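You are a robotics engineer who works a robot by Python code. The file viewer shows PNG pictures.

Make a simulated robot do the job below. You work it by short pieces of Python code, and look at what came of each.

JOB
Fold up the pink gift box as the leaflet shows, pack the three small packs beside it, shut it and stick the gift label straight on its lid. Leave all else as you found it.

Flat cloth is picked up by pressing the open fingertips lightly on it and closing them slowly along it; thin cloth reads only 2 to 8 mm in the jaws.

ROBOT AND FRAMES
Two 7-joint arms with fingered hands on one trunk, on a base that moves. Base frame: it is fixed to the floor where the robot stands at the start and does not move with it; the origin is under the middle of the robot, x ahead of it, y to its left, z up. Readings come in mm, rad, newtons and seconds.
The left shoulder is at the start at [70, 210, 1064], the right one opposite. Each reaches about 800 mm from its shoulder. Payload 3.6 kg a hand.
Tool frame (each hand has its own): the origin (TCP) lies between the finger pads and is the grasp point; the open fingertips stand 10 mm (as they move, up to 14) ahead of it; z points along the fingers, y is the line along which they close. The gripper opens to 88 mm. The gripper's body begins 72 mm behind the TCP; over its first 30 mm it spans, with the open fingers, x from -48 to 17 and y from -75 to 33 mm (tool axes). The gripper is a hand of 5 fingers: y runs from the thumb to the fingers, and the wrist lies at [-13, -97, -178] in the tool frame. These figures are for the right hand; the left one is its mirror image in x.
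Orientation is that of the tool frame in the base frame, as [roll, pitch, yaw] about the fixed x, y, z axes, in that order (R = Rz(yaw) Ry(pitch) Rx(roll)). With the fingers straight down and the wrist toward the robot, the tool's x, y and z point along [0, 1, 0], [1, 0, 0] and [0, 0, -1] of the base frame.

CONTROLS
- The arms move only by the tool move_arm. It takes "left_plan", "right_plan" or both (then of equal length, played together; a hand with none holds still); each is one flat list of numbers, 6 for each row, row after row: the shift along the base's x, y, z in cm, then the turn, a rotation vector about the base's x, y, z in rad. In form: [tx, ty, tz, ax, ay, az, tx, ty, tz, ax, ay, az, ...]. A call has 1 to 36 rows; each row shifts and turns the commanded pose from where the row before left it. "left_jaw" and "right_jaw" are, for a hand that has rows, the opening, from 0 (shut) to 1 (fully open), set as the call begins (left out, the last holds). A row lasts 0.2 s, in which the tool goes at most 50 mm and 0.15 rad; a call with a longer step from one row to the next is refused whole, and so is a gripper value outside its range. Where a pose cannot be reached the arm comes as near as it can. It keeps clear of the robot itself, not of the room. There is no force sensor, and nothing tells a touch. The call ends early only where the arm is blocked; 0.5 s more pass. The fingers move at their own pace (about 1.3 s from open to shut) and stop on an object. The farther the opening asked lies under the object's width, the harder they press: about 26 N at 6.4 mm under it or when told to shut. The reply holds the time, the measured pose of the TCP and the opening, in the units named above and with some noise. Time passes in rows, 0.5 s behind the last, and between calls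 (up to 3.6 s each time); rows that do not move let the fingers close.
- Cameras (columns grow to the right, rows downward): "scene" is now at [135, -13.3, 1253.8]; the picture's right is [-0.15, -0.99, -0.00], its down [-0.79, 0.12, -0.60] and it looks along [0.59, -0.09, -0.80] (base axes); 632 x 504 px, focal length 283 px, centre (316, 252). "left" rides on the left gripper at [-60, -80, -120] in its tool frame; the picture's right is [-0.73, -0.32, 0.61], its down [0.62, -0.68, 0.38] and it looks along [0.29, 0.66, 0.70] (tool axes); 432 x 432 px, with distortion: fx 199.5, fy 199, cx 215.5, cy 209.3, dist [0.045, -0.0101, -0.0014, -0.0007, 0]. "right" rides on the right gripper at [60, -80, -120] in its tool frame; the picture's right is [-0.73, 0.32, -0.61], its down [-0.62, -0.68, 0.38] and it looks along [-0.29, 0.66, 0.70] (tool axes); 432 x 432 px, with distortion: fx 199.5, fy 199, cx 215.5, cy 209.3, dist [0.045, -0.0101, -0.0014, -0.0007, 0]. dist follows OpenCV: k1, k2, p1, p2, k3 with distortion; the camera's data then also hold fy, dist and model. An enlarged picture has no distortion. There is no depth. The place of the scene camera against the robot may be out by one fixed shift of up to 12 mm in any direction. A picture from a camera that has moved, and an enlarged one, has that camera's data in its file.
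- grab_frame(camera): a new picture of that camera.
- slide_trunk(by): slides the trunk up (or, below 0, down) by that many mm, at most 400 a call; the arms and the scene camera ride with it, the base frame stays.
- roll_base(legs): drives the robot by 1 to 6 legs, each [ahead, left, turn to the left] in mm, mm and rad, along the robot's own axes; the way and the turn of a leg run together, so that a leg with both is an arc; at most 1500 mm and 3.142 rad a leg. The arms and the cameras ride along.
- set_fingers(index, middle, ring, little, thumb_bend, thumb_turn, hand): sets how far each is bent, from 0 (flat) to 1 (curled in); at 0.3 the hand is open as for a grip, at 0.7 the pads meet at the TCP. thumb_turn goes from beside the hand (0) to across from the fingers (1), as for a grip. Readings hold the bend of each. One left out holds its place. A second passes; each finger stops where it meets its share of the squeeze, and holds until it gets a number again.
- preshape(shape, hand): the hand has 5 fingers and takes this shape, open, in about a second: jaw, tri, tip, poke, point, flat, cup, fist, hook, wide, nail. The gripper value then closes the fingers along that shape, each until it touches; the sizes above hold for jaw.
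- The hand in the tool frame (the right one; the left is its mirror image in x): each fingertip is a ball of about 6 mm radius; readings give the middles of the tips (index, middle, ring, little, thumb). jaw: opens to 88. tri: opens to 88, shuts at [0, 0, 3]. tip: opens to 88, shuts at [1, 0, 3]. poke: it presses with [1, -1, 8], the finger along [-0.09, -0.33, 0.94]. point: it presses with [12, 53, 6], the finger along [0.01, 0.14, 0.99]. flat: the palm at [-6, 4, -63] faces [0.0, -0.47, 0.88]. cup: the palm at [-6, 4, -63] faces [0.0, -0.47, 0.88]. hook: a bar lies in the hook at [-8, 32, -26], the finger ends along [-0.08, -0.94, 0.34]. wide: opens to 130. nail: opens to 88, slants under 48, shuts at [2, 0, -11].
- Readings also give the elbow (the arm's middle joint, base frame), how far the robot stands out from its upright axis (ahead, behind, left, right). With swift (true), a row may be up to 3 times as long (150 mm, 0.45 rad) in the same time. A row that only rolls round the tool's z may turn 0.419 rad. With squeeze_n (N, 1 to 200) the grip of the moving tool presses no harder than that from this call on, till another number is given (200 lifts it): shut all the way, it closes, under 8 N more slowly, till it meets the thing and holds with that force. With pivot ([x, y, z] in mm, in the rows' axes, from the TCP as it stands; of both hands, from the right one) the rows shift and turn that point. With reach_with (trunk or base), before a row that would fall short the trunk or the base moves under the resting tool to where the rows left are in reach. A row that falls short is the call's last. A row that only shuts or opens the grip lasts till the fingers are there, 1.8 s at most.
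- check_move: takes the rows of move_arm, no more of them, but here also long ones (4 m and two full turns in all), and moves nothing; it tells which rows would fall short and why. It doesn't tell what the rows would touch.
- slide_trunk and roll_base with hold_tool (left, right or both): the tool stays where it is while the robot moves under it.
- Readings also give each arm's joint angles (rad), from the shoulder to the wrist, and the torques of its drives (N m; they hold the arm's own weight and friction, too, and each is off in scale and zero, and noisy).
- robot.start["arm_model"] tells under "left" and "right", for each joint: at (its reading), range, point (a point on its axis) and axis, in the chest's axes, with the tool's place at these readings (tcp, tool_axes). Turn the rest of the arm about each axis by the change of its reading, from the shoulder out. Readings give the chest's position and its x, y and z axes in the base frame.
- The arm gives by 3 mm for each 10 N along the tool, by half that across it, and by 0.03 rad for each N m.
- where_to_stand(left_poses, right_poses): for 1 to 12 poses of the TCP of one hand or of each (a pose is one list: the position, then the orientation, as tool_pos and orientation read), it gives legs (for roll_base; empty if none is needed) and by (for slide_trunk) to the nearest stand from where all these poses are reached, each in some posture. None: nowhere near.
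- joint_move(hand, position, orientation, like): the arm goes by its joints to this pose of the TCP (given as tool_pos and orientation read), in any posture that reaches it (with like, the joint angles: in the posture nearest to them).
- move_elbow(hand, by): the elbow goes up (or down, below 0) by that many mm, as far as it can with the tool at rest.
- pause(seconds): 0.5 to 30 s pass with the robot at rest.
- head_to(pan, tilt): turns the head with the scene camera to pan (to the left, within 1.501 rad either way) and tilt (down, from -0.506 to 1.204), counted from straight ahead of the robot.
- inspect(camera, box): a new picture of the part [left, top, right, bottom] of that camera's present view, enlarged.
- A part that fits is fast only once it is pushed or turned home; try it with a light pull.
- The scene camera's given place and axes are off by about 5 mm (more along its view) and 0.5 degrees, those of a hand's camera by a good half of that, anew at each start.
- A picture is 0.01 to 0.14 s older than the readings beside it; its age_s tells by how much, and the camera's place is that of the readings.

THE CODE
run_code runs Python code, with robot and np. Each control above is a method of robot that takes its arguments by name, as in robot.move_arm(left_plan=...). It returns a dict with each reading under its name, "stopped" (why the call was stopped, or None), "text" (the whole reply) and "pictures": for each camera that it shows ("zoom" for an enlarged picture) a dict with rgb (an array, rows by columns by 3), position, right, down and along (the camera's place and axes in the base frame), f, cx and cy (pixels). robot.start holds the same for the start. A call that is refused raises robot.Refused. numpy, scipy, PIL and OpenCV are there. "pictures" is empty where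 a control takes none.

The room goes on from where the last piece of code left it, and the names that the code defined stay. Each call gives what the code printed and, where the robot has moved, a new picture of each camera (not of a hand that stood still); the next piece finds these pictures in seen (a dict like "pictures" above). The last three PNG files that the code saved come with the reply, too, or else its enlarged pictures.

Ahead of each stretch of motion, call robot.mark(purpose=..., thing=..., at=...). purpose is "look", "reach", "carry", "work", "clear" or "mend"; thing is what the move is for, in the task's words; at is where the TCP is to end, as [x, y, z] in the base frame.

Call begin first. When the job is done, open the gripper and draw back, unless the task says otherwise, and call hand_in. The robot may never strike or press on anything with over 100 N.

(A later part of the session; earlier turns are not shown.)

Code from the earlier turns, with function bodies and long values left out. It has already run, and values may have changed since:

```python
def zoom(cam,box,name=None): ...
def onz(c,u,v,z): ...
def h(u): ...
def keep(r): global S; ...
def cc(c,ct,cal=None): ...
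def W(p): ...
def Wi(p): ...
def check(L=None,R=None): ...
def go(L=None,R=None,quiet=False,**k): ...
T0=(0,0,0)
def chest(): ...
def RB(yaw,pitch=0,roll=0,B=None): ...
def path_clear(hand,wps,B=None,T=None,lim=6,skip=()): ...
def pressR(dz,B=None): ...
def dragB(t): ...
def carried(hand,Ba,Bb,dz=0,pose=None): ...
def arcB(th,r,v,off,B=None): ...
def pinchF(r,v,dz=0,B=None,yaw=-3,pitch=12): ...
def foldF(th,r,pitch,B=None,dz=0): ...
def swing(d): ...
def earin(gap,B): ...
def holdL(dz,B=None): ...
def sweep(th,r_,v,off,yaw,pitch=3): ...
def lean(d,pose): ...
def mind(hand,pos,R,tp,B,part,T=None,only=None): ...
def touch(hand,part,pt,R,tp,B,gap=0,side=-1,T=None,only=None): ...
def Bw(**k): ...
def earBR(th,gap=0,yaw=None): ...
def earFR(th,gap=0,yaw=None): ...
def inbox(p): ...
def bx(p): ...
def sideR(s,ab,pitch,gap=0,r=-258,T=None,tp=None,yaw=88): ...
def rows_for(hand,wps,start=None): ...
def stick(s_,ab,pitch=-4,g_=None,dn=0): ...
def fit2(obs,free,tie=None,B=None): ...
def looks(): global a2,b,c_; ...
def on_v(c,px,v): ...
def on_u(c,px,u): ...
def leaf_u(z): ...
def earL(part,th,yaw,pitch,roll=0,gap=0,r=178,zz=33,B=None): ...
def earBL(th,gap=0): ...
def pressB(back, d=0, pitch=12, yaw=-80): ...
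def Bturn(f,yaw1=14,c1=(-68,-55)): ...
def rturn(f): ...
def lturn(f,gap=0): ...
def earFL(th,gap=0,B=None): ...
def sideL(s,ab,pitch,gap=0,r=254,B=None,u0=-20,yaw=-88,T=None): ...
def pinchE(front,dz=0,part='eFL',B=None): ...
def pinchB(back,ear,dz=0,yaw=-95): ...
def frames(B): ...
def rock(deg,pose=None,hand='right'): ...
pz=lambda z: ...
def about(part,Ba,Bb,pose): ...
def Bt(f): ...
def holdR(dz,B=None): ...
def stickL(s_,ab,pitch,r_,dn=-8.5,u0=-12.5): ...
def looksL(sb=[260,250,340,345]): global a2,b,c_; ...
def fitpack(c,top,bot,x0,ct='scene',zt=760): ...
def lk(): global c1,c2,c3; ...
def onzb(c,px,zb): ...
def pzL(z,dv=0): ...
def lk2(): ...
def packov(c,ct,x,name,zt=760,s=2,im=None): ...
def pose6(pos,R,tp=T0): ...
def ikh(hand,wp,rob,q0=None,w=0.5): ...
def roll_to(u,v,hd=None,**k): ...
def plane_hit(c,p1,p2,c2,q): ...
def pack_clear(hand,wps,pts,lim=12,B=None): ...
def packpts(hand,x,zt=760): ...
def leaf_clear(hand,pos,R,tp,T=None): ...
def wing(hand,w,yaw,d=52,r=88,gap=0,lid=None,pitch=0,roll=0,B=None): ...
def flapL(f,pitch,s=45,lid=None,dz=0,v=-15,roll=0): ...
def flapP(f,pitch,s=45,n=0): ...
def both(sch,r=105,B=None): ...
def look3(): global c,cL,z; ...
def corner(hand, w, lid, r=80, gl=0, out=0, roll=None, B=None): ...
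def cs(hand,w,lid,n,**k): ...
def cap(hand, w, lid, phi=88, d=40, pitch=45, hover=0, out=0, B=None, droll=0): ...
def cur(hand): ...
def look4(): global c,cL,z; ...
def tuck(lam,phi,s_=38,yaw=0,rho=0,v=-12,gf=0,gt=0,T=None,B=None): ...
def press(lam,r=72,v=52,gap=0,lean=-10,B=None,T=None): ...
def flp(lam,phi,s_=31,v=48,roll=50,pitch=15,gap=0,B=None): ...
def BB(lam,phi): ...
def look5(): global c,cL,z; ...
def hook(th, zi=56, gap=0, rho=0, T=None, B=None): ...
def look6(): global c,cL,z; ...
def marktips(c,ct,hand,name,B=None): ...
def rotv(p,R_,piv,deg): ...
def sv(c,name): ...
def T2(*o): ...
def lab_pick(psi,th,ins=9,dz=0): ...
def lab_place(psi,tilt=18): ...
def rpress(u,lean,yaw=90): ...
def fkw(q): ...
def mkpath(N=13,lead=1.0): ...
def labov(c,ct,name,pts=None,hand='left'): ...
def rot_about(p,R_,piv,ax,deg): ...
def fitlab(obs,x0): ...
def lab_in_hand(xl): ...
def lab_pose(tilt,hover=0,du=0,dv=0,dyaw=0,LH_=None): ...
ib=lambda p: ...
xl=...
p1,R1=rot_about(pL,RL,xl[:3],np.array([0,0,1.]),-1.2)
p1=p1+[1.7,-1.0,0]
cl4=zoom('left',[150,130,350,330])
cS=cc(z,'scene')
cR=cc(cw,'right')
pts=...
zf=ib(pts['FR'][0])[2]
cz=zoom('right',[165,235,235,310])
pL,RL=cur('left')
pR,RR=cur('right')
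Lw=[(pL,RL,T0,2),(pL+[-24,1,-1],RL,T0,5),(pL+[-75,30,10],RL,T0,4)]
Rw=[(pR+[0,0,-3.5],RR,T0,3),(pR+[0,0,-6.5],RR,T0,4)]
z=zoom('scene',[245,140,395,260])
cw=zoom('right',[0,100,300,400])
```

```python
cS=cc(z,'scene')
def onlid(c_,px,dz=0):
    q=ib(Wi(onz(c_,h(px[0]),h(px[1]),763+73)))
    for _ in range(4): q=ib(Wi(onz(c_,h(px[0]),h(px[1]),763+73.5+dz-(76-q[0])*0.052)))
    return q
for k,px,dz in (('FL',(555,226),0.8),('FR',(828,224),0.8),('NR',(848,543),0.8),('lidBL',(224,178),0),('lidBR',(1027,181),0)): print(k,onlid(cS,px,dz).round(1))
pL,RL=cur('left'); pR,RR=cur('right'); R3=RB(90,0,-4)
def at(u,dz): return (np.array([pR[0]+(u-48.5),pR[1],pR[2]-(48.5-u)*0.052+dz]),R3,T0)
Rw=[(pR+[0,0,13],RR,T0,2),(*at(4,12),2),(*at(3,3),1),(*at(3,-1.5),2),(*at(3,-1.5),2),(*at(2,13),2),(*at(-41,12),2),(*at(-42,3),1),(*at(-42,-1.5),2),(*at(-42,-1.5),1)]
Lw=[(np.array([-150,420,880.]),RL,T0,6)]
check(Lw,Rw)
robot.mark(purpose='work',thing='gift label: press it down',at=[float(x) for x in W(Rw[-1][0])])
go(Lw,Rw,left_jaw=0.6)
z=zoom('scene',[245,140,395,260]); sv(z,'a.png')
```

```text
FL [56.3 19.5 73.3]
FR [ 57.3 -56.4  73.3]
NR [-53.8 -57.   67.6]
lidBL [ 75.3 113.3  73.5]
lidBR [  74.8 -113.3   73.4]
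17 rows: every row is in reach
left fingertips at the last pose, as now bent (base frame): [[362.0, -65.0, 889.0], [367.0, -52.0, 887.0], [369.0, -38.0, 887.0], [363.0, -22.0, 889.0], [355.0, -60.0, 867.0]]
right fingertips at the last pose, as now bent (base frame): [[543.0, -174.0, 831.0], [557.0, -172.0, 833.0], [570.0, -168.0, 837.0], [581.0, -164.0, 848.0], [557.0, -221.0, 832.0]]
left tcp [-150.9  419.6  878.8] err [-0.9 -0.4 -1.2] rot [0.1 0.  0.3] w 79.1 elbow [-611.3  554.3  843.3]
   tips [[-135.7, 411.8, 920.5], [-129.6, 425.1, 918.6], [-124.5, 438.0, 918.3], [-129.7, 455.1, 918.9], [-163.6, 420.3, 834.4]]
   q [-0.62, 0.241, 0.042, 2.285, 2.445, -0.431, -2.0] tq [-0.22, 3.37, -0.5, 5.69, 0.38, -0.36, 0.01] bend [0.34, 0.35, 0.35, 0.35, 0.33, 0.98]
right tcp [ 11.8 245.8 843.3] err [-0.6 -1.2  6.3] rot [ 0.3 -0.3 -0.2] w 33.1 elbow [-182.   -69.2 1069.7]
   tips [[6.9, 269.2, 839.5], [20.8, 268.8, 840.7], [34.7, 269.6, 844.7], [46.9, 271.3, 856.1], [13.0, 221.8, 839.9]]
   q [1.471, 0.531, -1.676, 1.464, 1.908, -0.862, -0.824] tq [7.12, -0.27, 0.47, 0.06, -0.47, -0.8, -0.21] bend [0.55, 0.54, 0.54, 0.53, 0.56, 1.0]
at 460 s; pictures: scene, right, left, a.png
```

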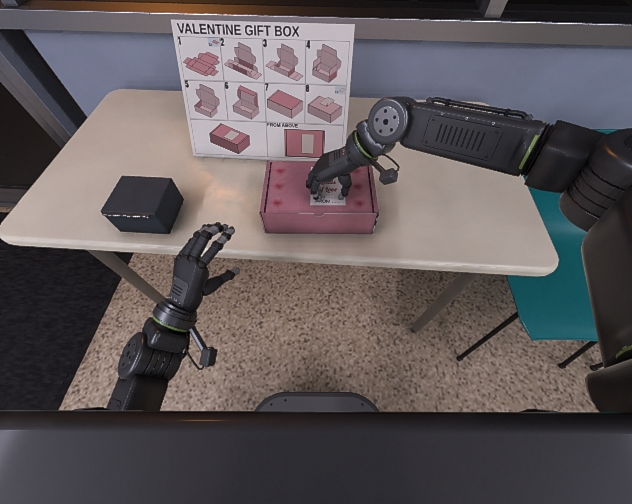

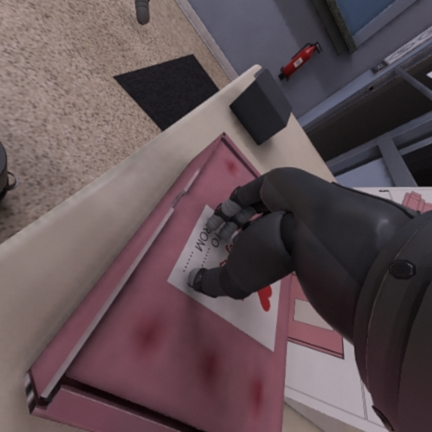

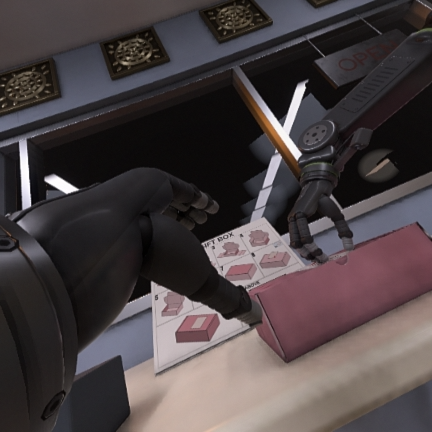

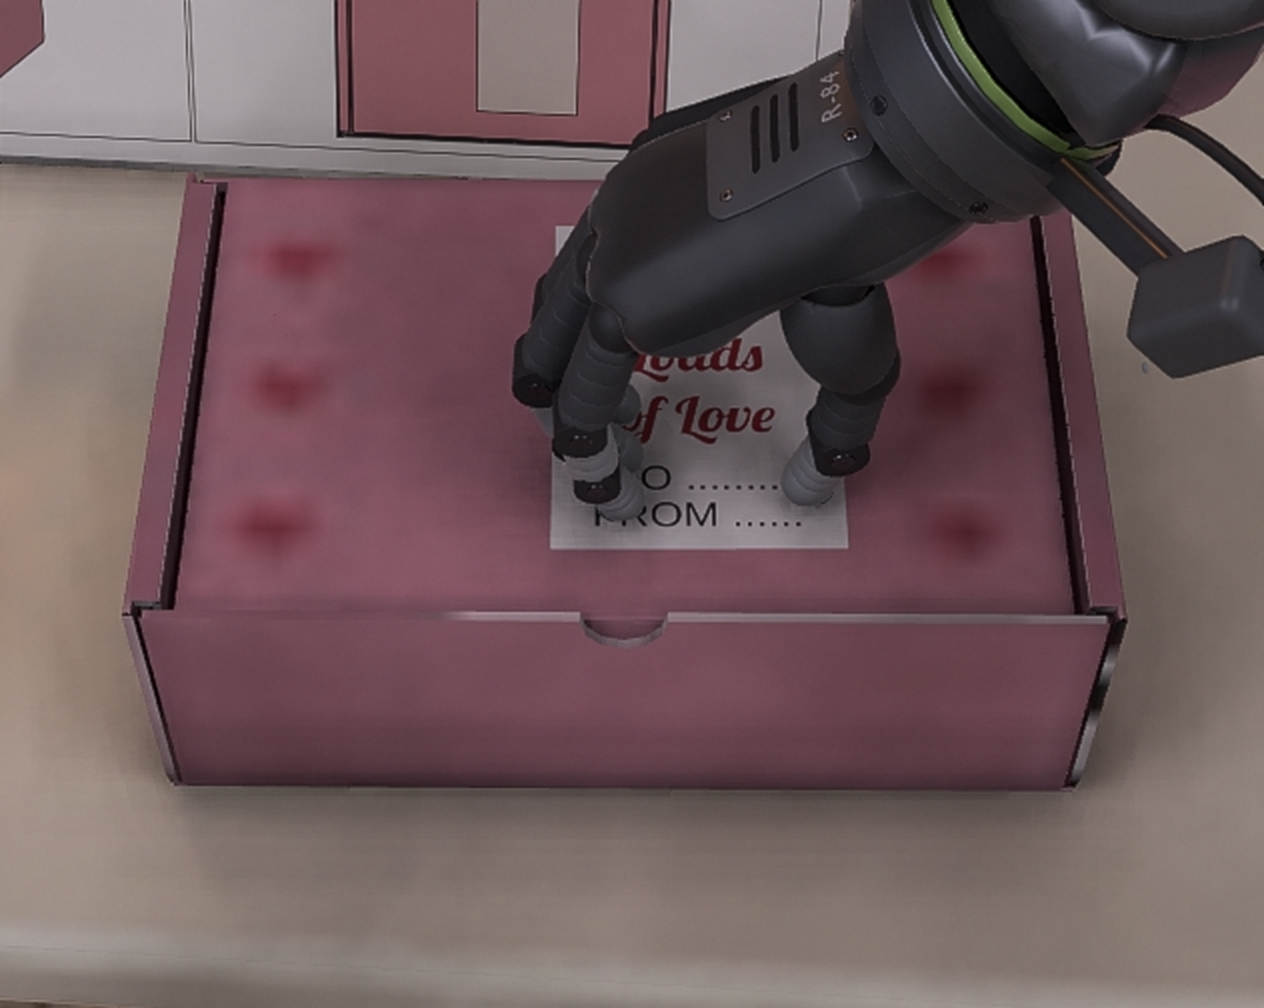

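```python
pR,RR=cur('right')
go(None,[(pR+[0,0,22],RR,T0,2)],quiet=True) if False else None
Rw=[(pR+[0,0,20],RR,T0,2),(pR+[-15,-30,65],RR,T0,2),(np.array([-90,40,960.]),RB(80,0,-10),T0,6)]
check(None,Rw)
robot.mark(purpose='clear',thing='gift box with its label',at=[float(x) for x in W(Rw[-1][0])])
go(None,Rw[:1],quiet=True)
go(None,Rw[1:],right_jaw=0.7)
z=zoom('scene',[245,140,395,260]); sv(z,'a.png')
cw=zoom('right',[130,90,330,290]); sv(cw,'c.png')
cl4=zoom('left',[232,170,432,370]); sv(cl4,'b.png')
```

```text
10 rows: every row is in reach
right fingertips at the last pose, as now bent (base frame): [[489.0, -397.0, 954.0], [502.0, -396.0, 957.0], [516.0, -395.0, 962.0], [527.0, -393.0, 975.0], [496.0, -444.0, 956.0]]
right tcp [-89.6  38.5 958.7] err [ 0.4 -1.5 -1.3] rot [0.1 0.2 0.2] w 88.0 elbow [-358.9 -227.1 1110.9]
   tips [[-86.3, 87.2, 954.8], [-71.8, 86.8, 958.4], [-59.3, 84.7, 962.3], [-48.9, 82.3, 982.0], [-98.4, -12.4, 957.2]]
   q [1.712, 1.332, -1.606, 2.072, 1.95, -1.042, -0.782] tq [8.34, -1.56, 6.63, -0.29, 0.12, 0.37, -0.07] bend [0.31, 0.29, 0.29, 0.28, 0.28, 0.97]
at 464 s; pictures: scene, right, a.png, c.png, b.png
```

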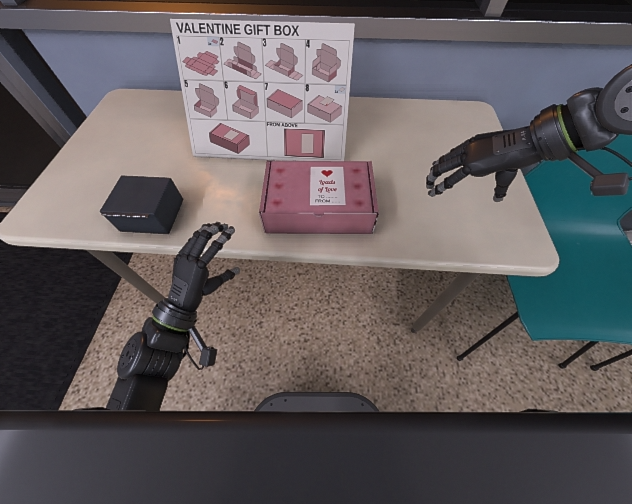

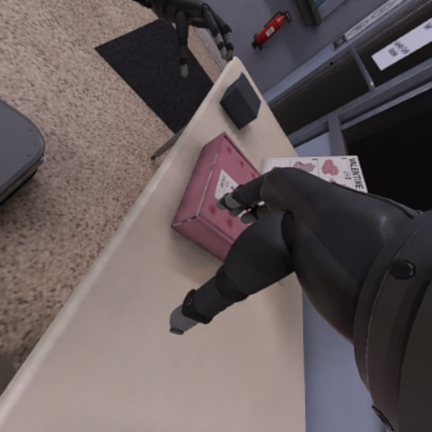

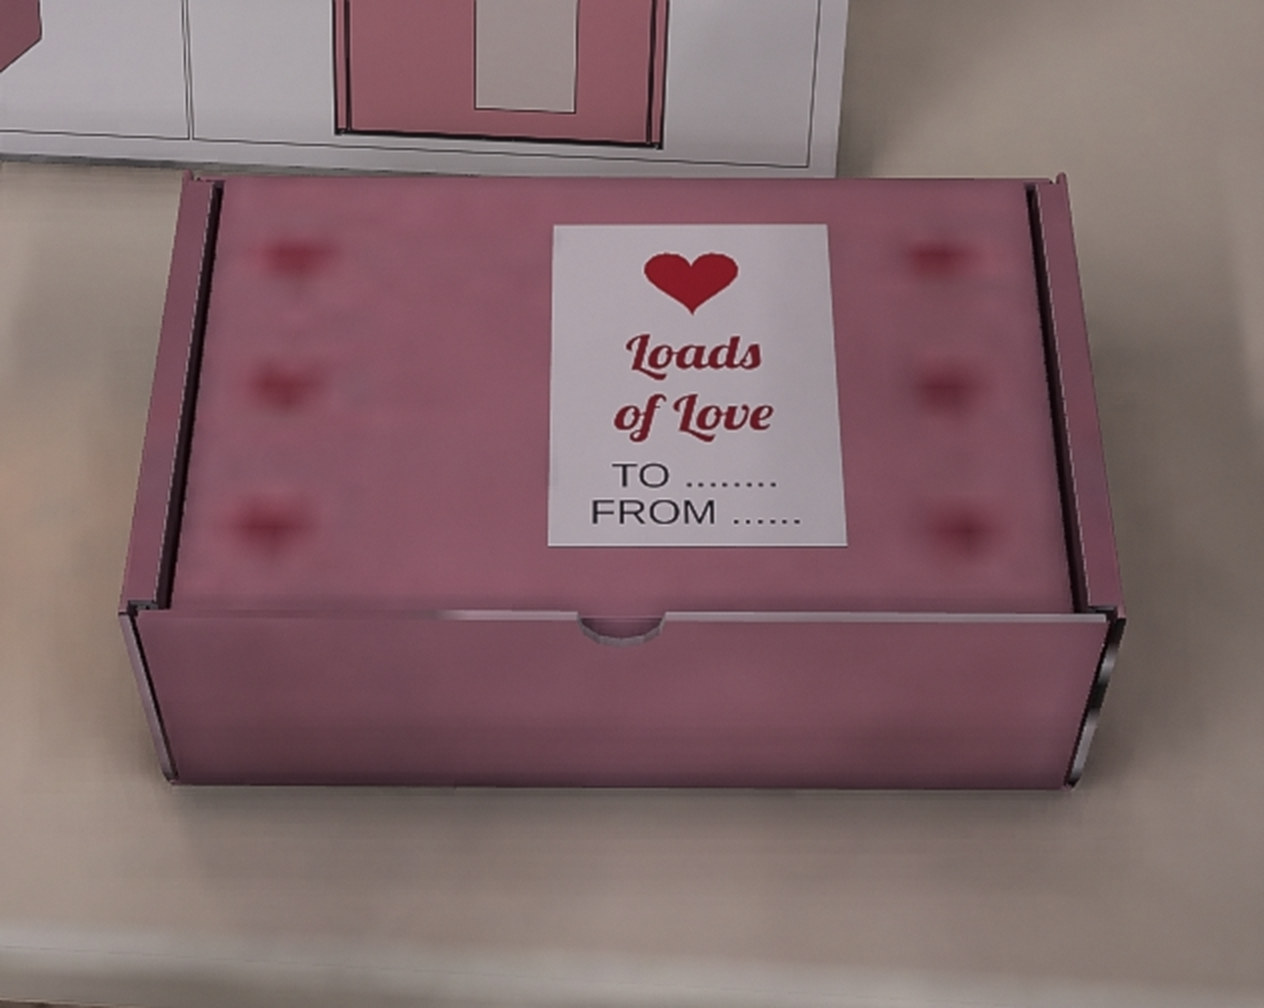

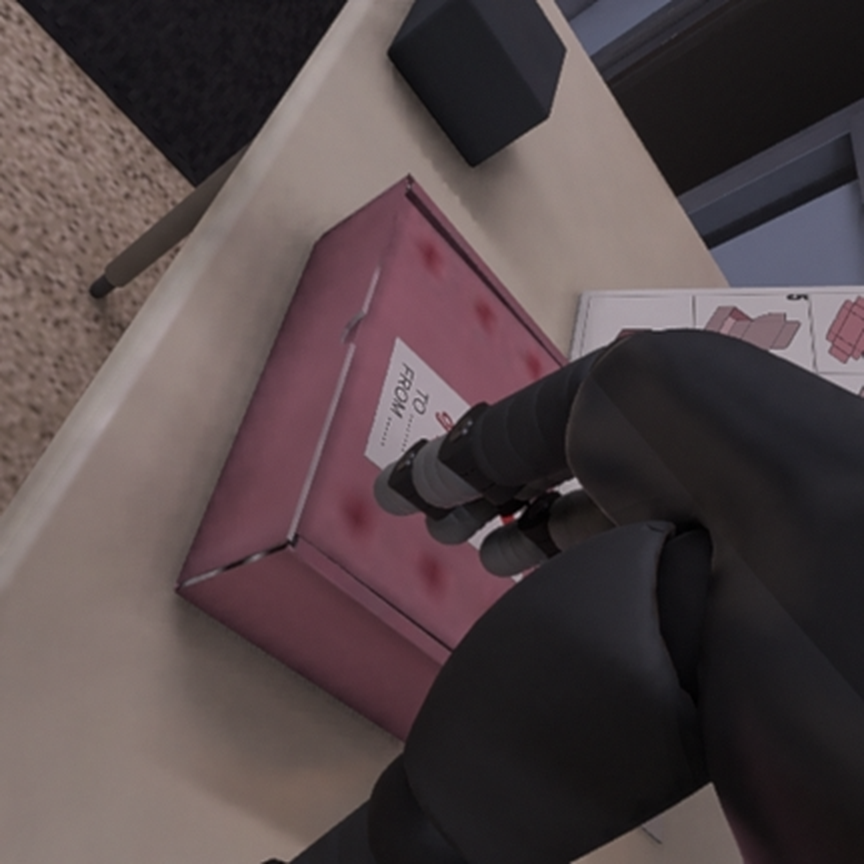

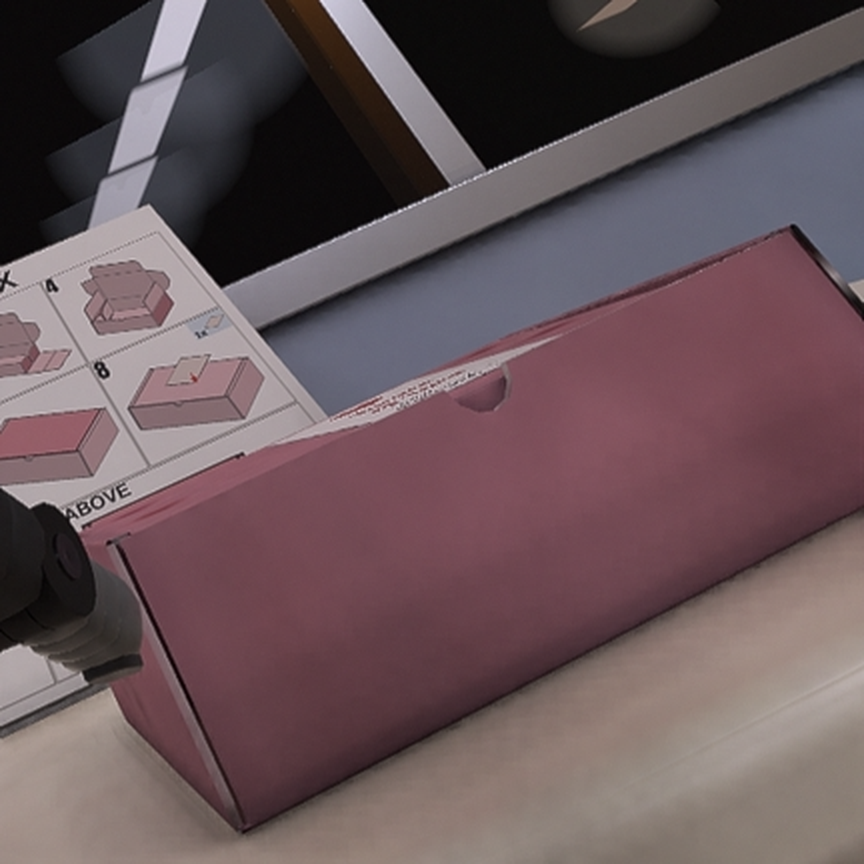

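```python
keep(robot.pause(seconds=4))
z2=zoom('scene',[245,140,395,260]); sv(z2,'a.png')
cS=cc(z,'scene'); Qs={k:onlid(cS,px,dz) for k,px,dz in (('FL',(554,226),0.8),('FR',(826,224),0.8),('NR',(847,546),0.8),('NL',(548,546),0.8),('lidBL',(223,178),0),('lidBR',(1025,181),0))}
cen=np.mean([Qs[k] for k in ('FL','FR','NR','NL')],0); ax=(Qs['FL']+Qs['FR']-Qs['NL']-Qs['NR']); bk=Qs['lidBL']-Qs['lidBR']
print('label centre on box',cen.round(1),'skew deg',round(np.degrees(np.arctan2(ax[1],ax[0]))-(np.degrees(np.arctan2(bk[1],bk[0]))-90),2))
```

```text
label centre on box [  1.2 -18.5  70.4] skew deg 0.36
at 468 s; pictures: scene, a.png
```

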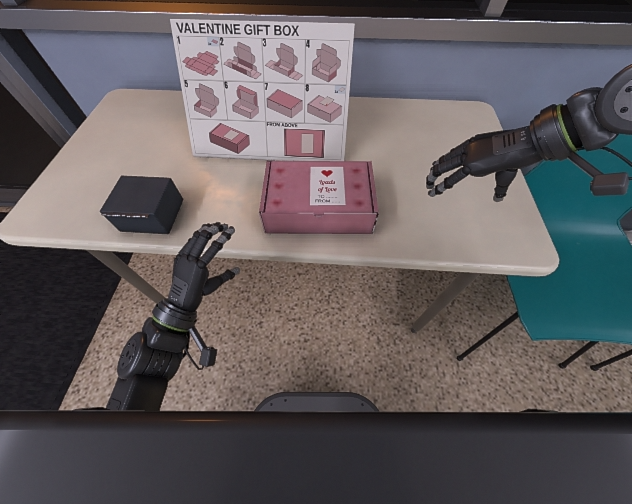

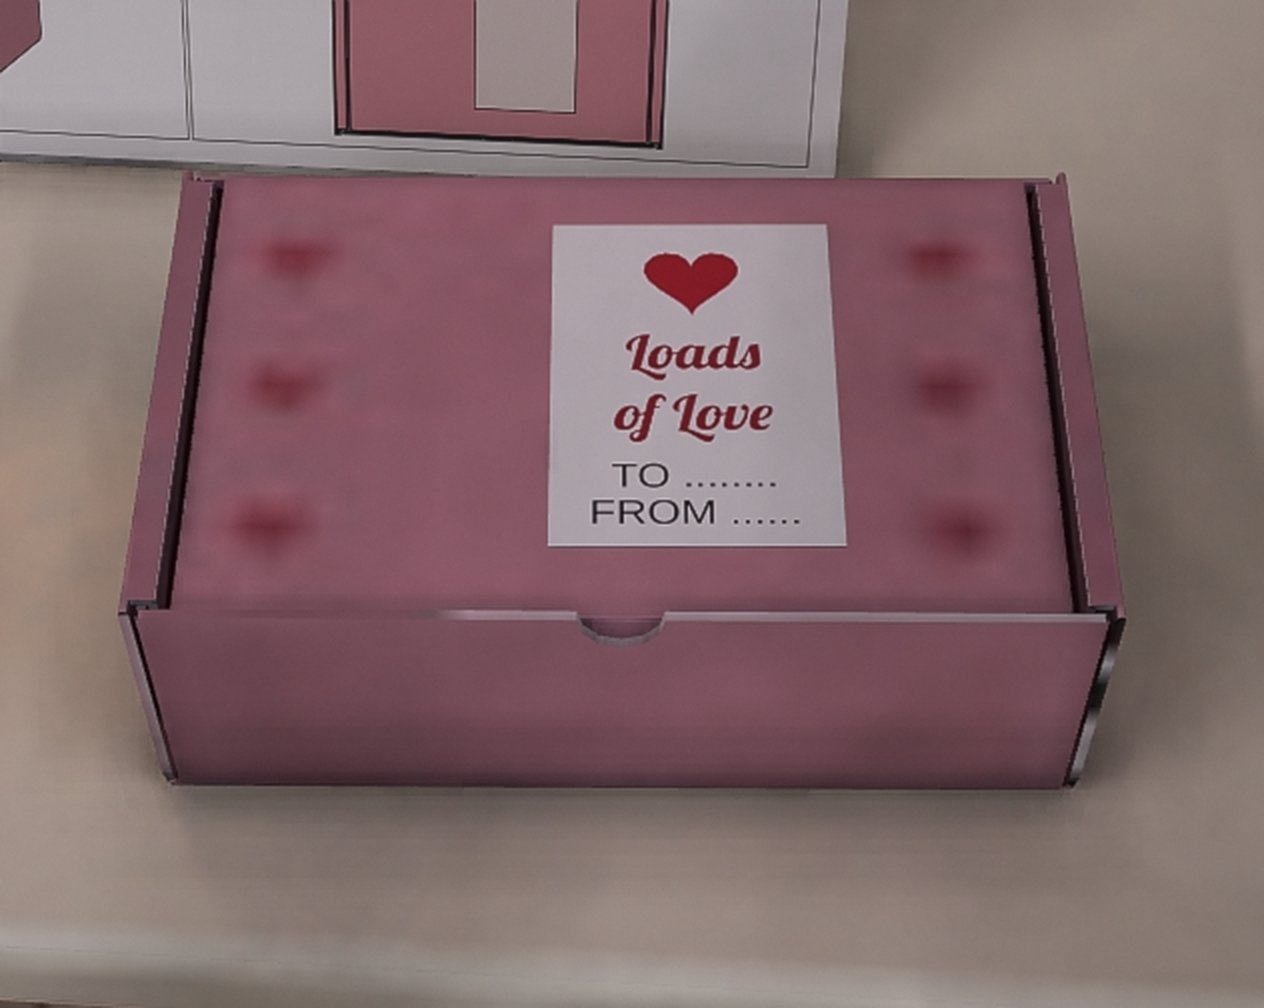

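Request:
hand_in()

```text
Handed in.
```

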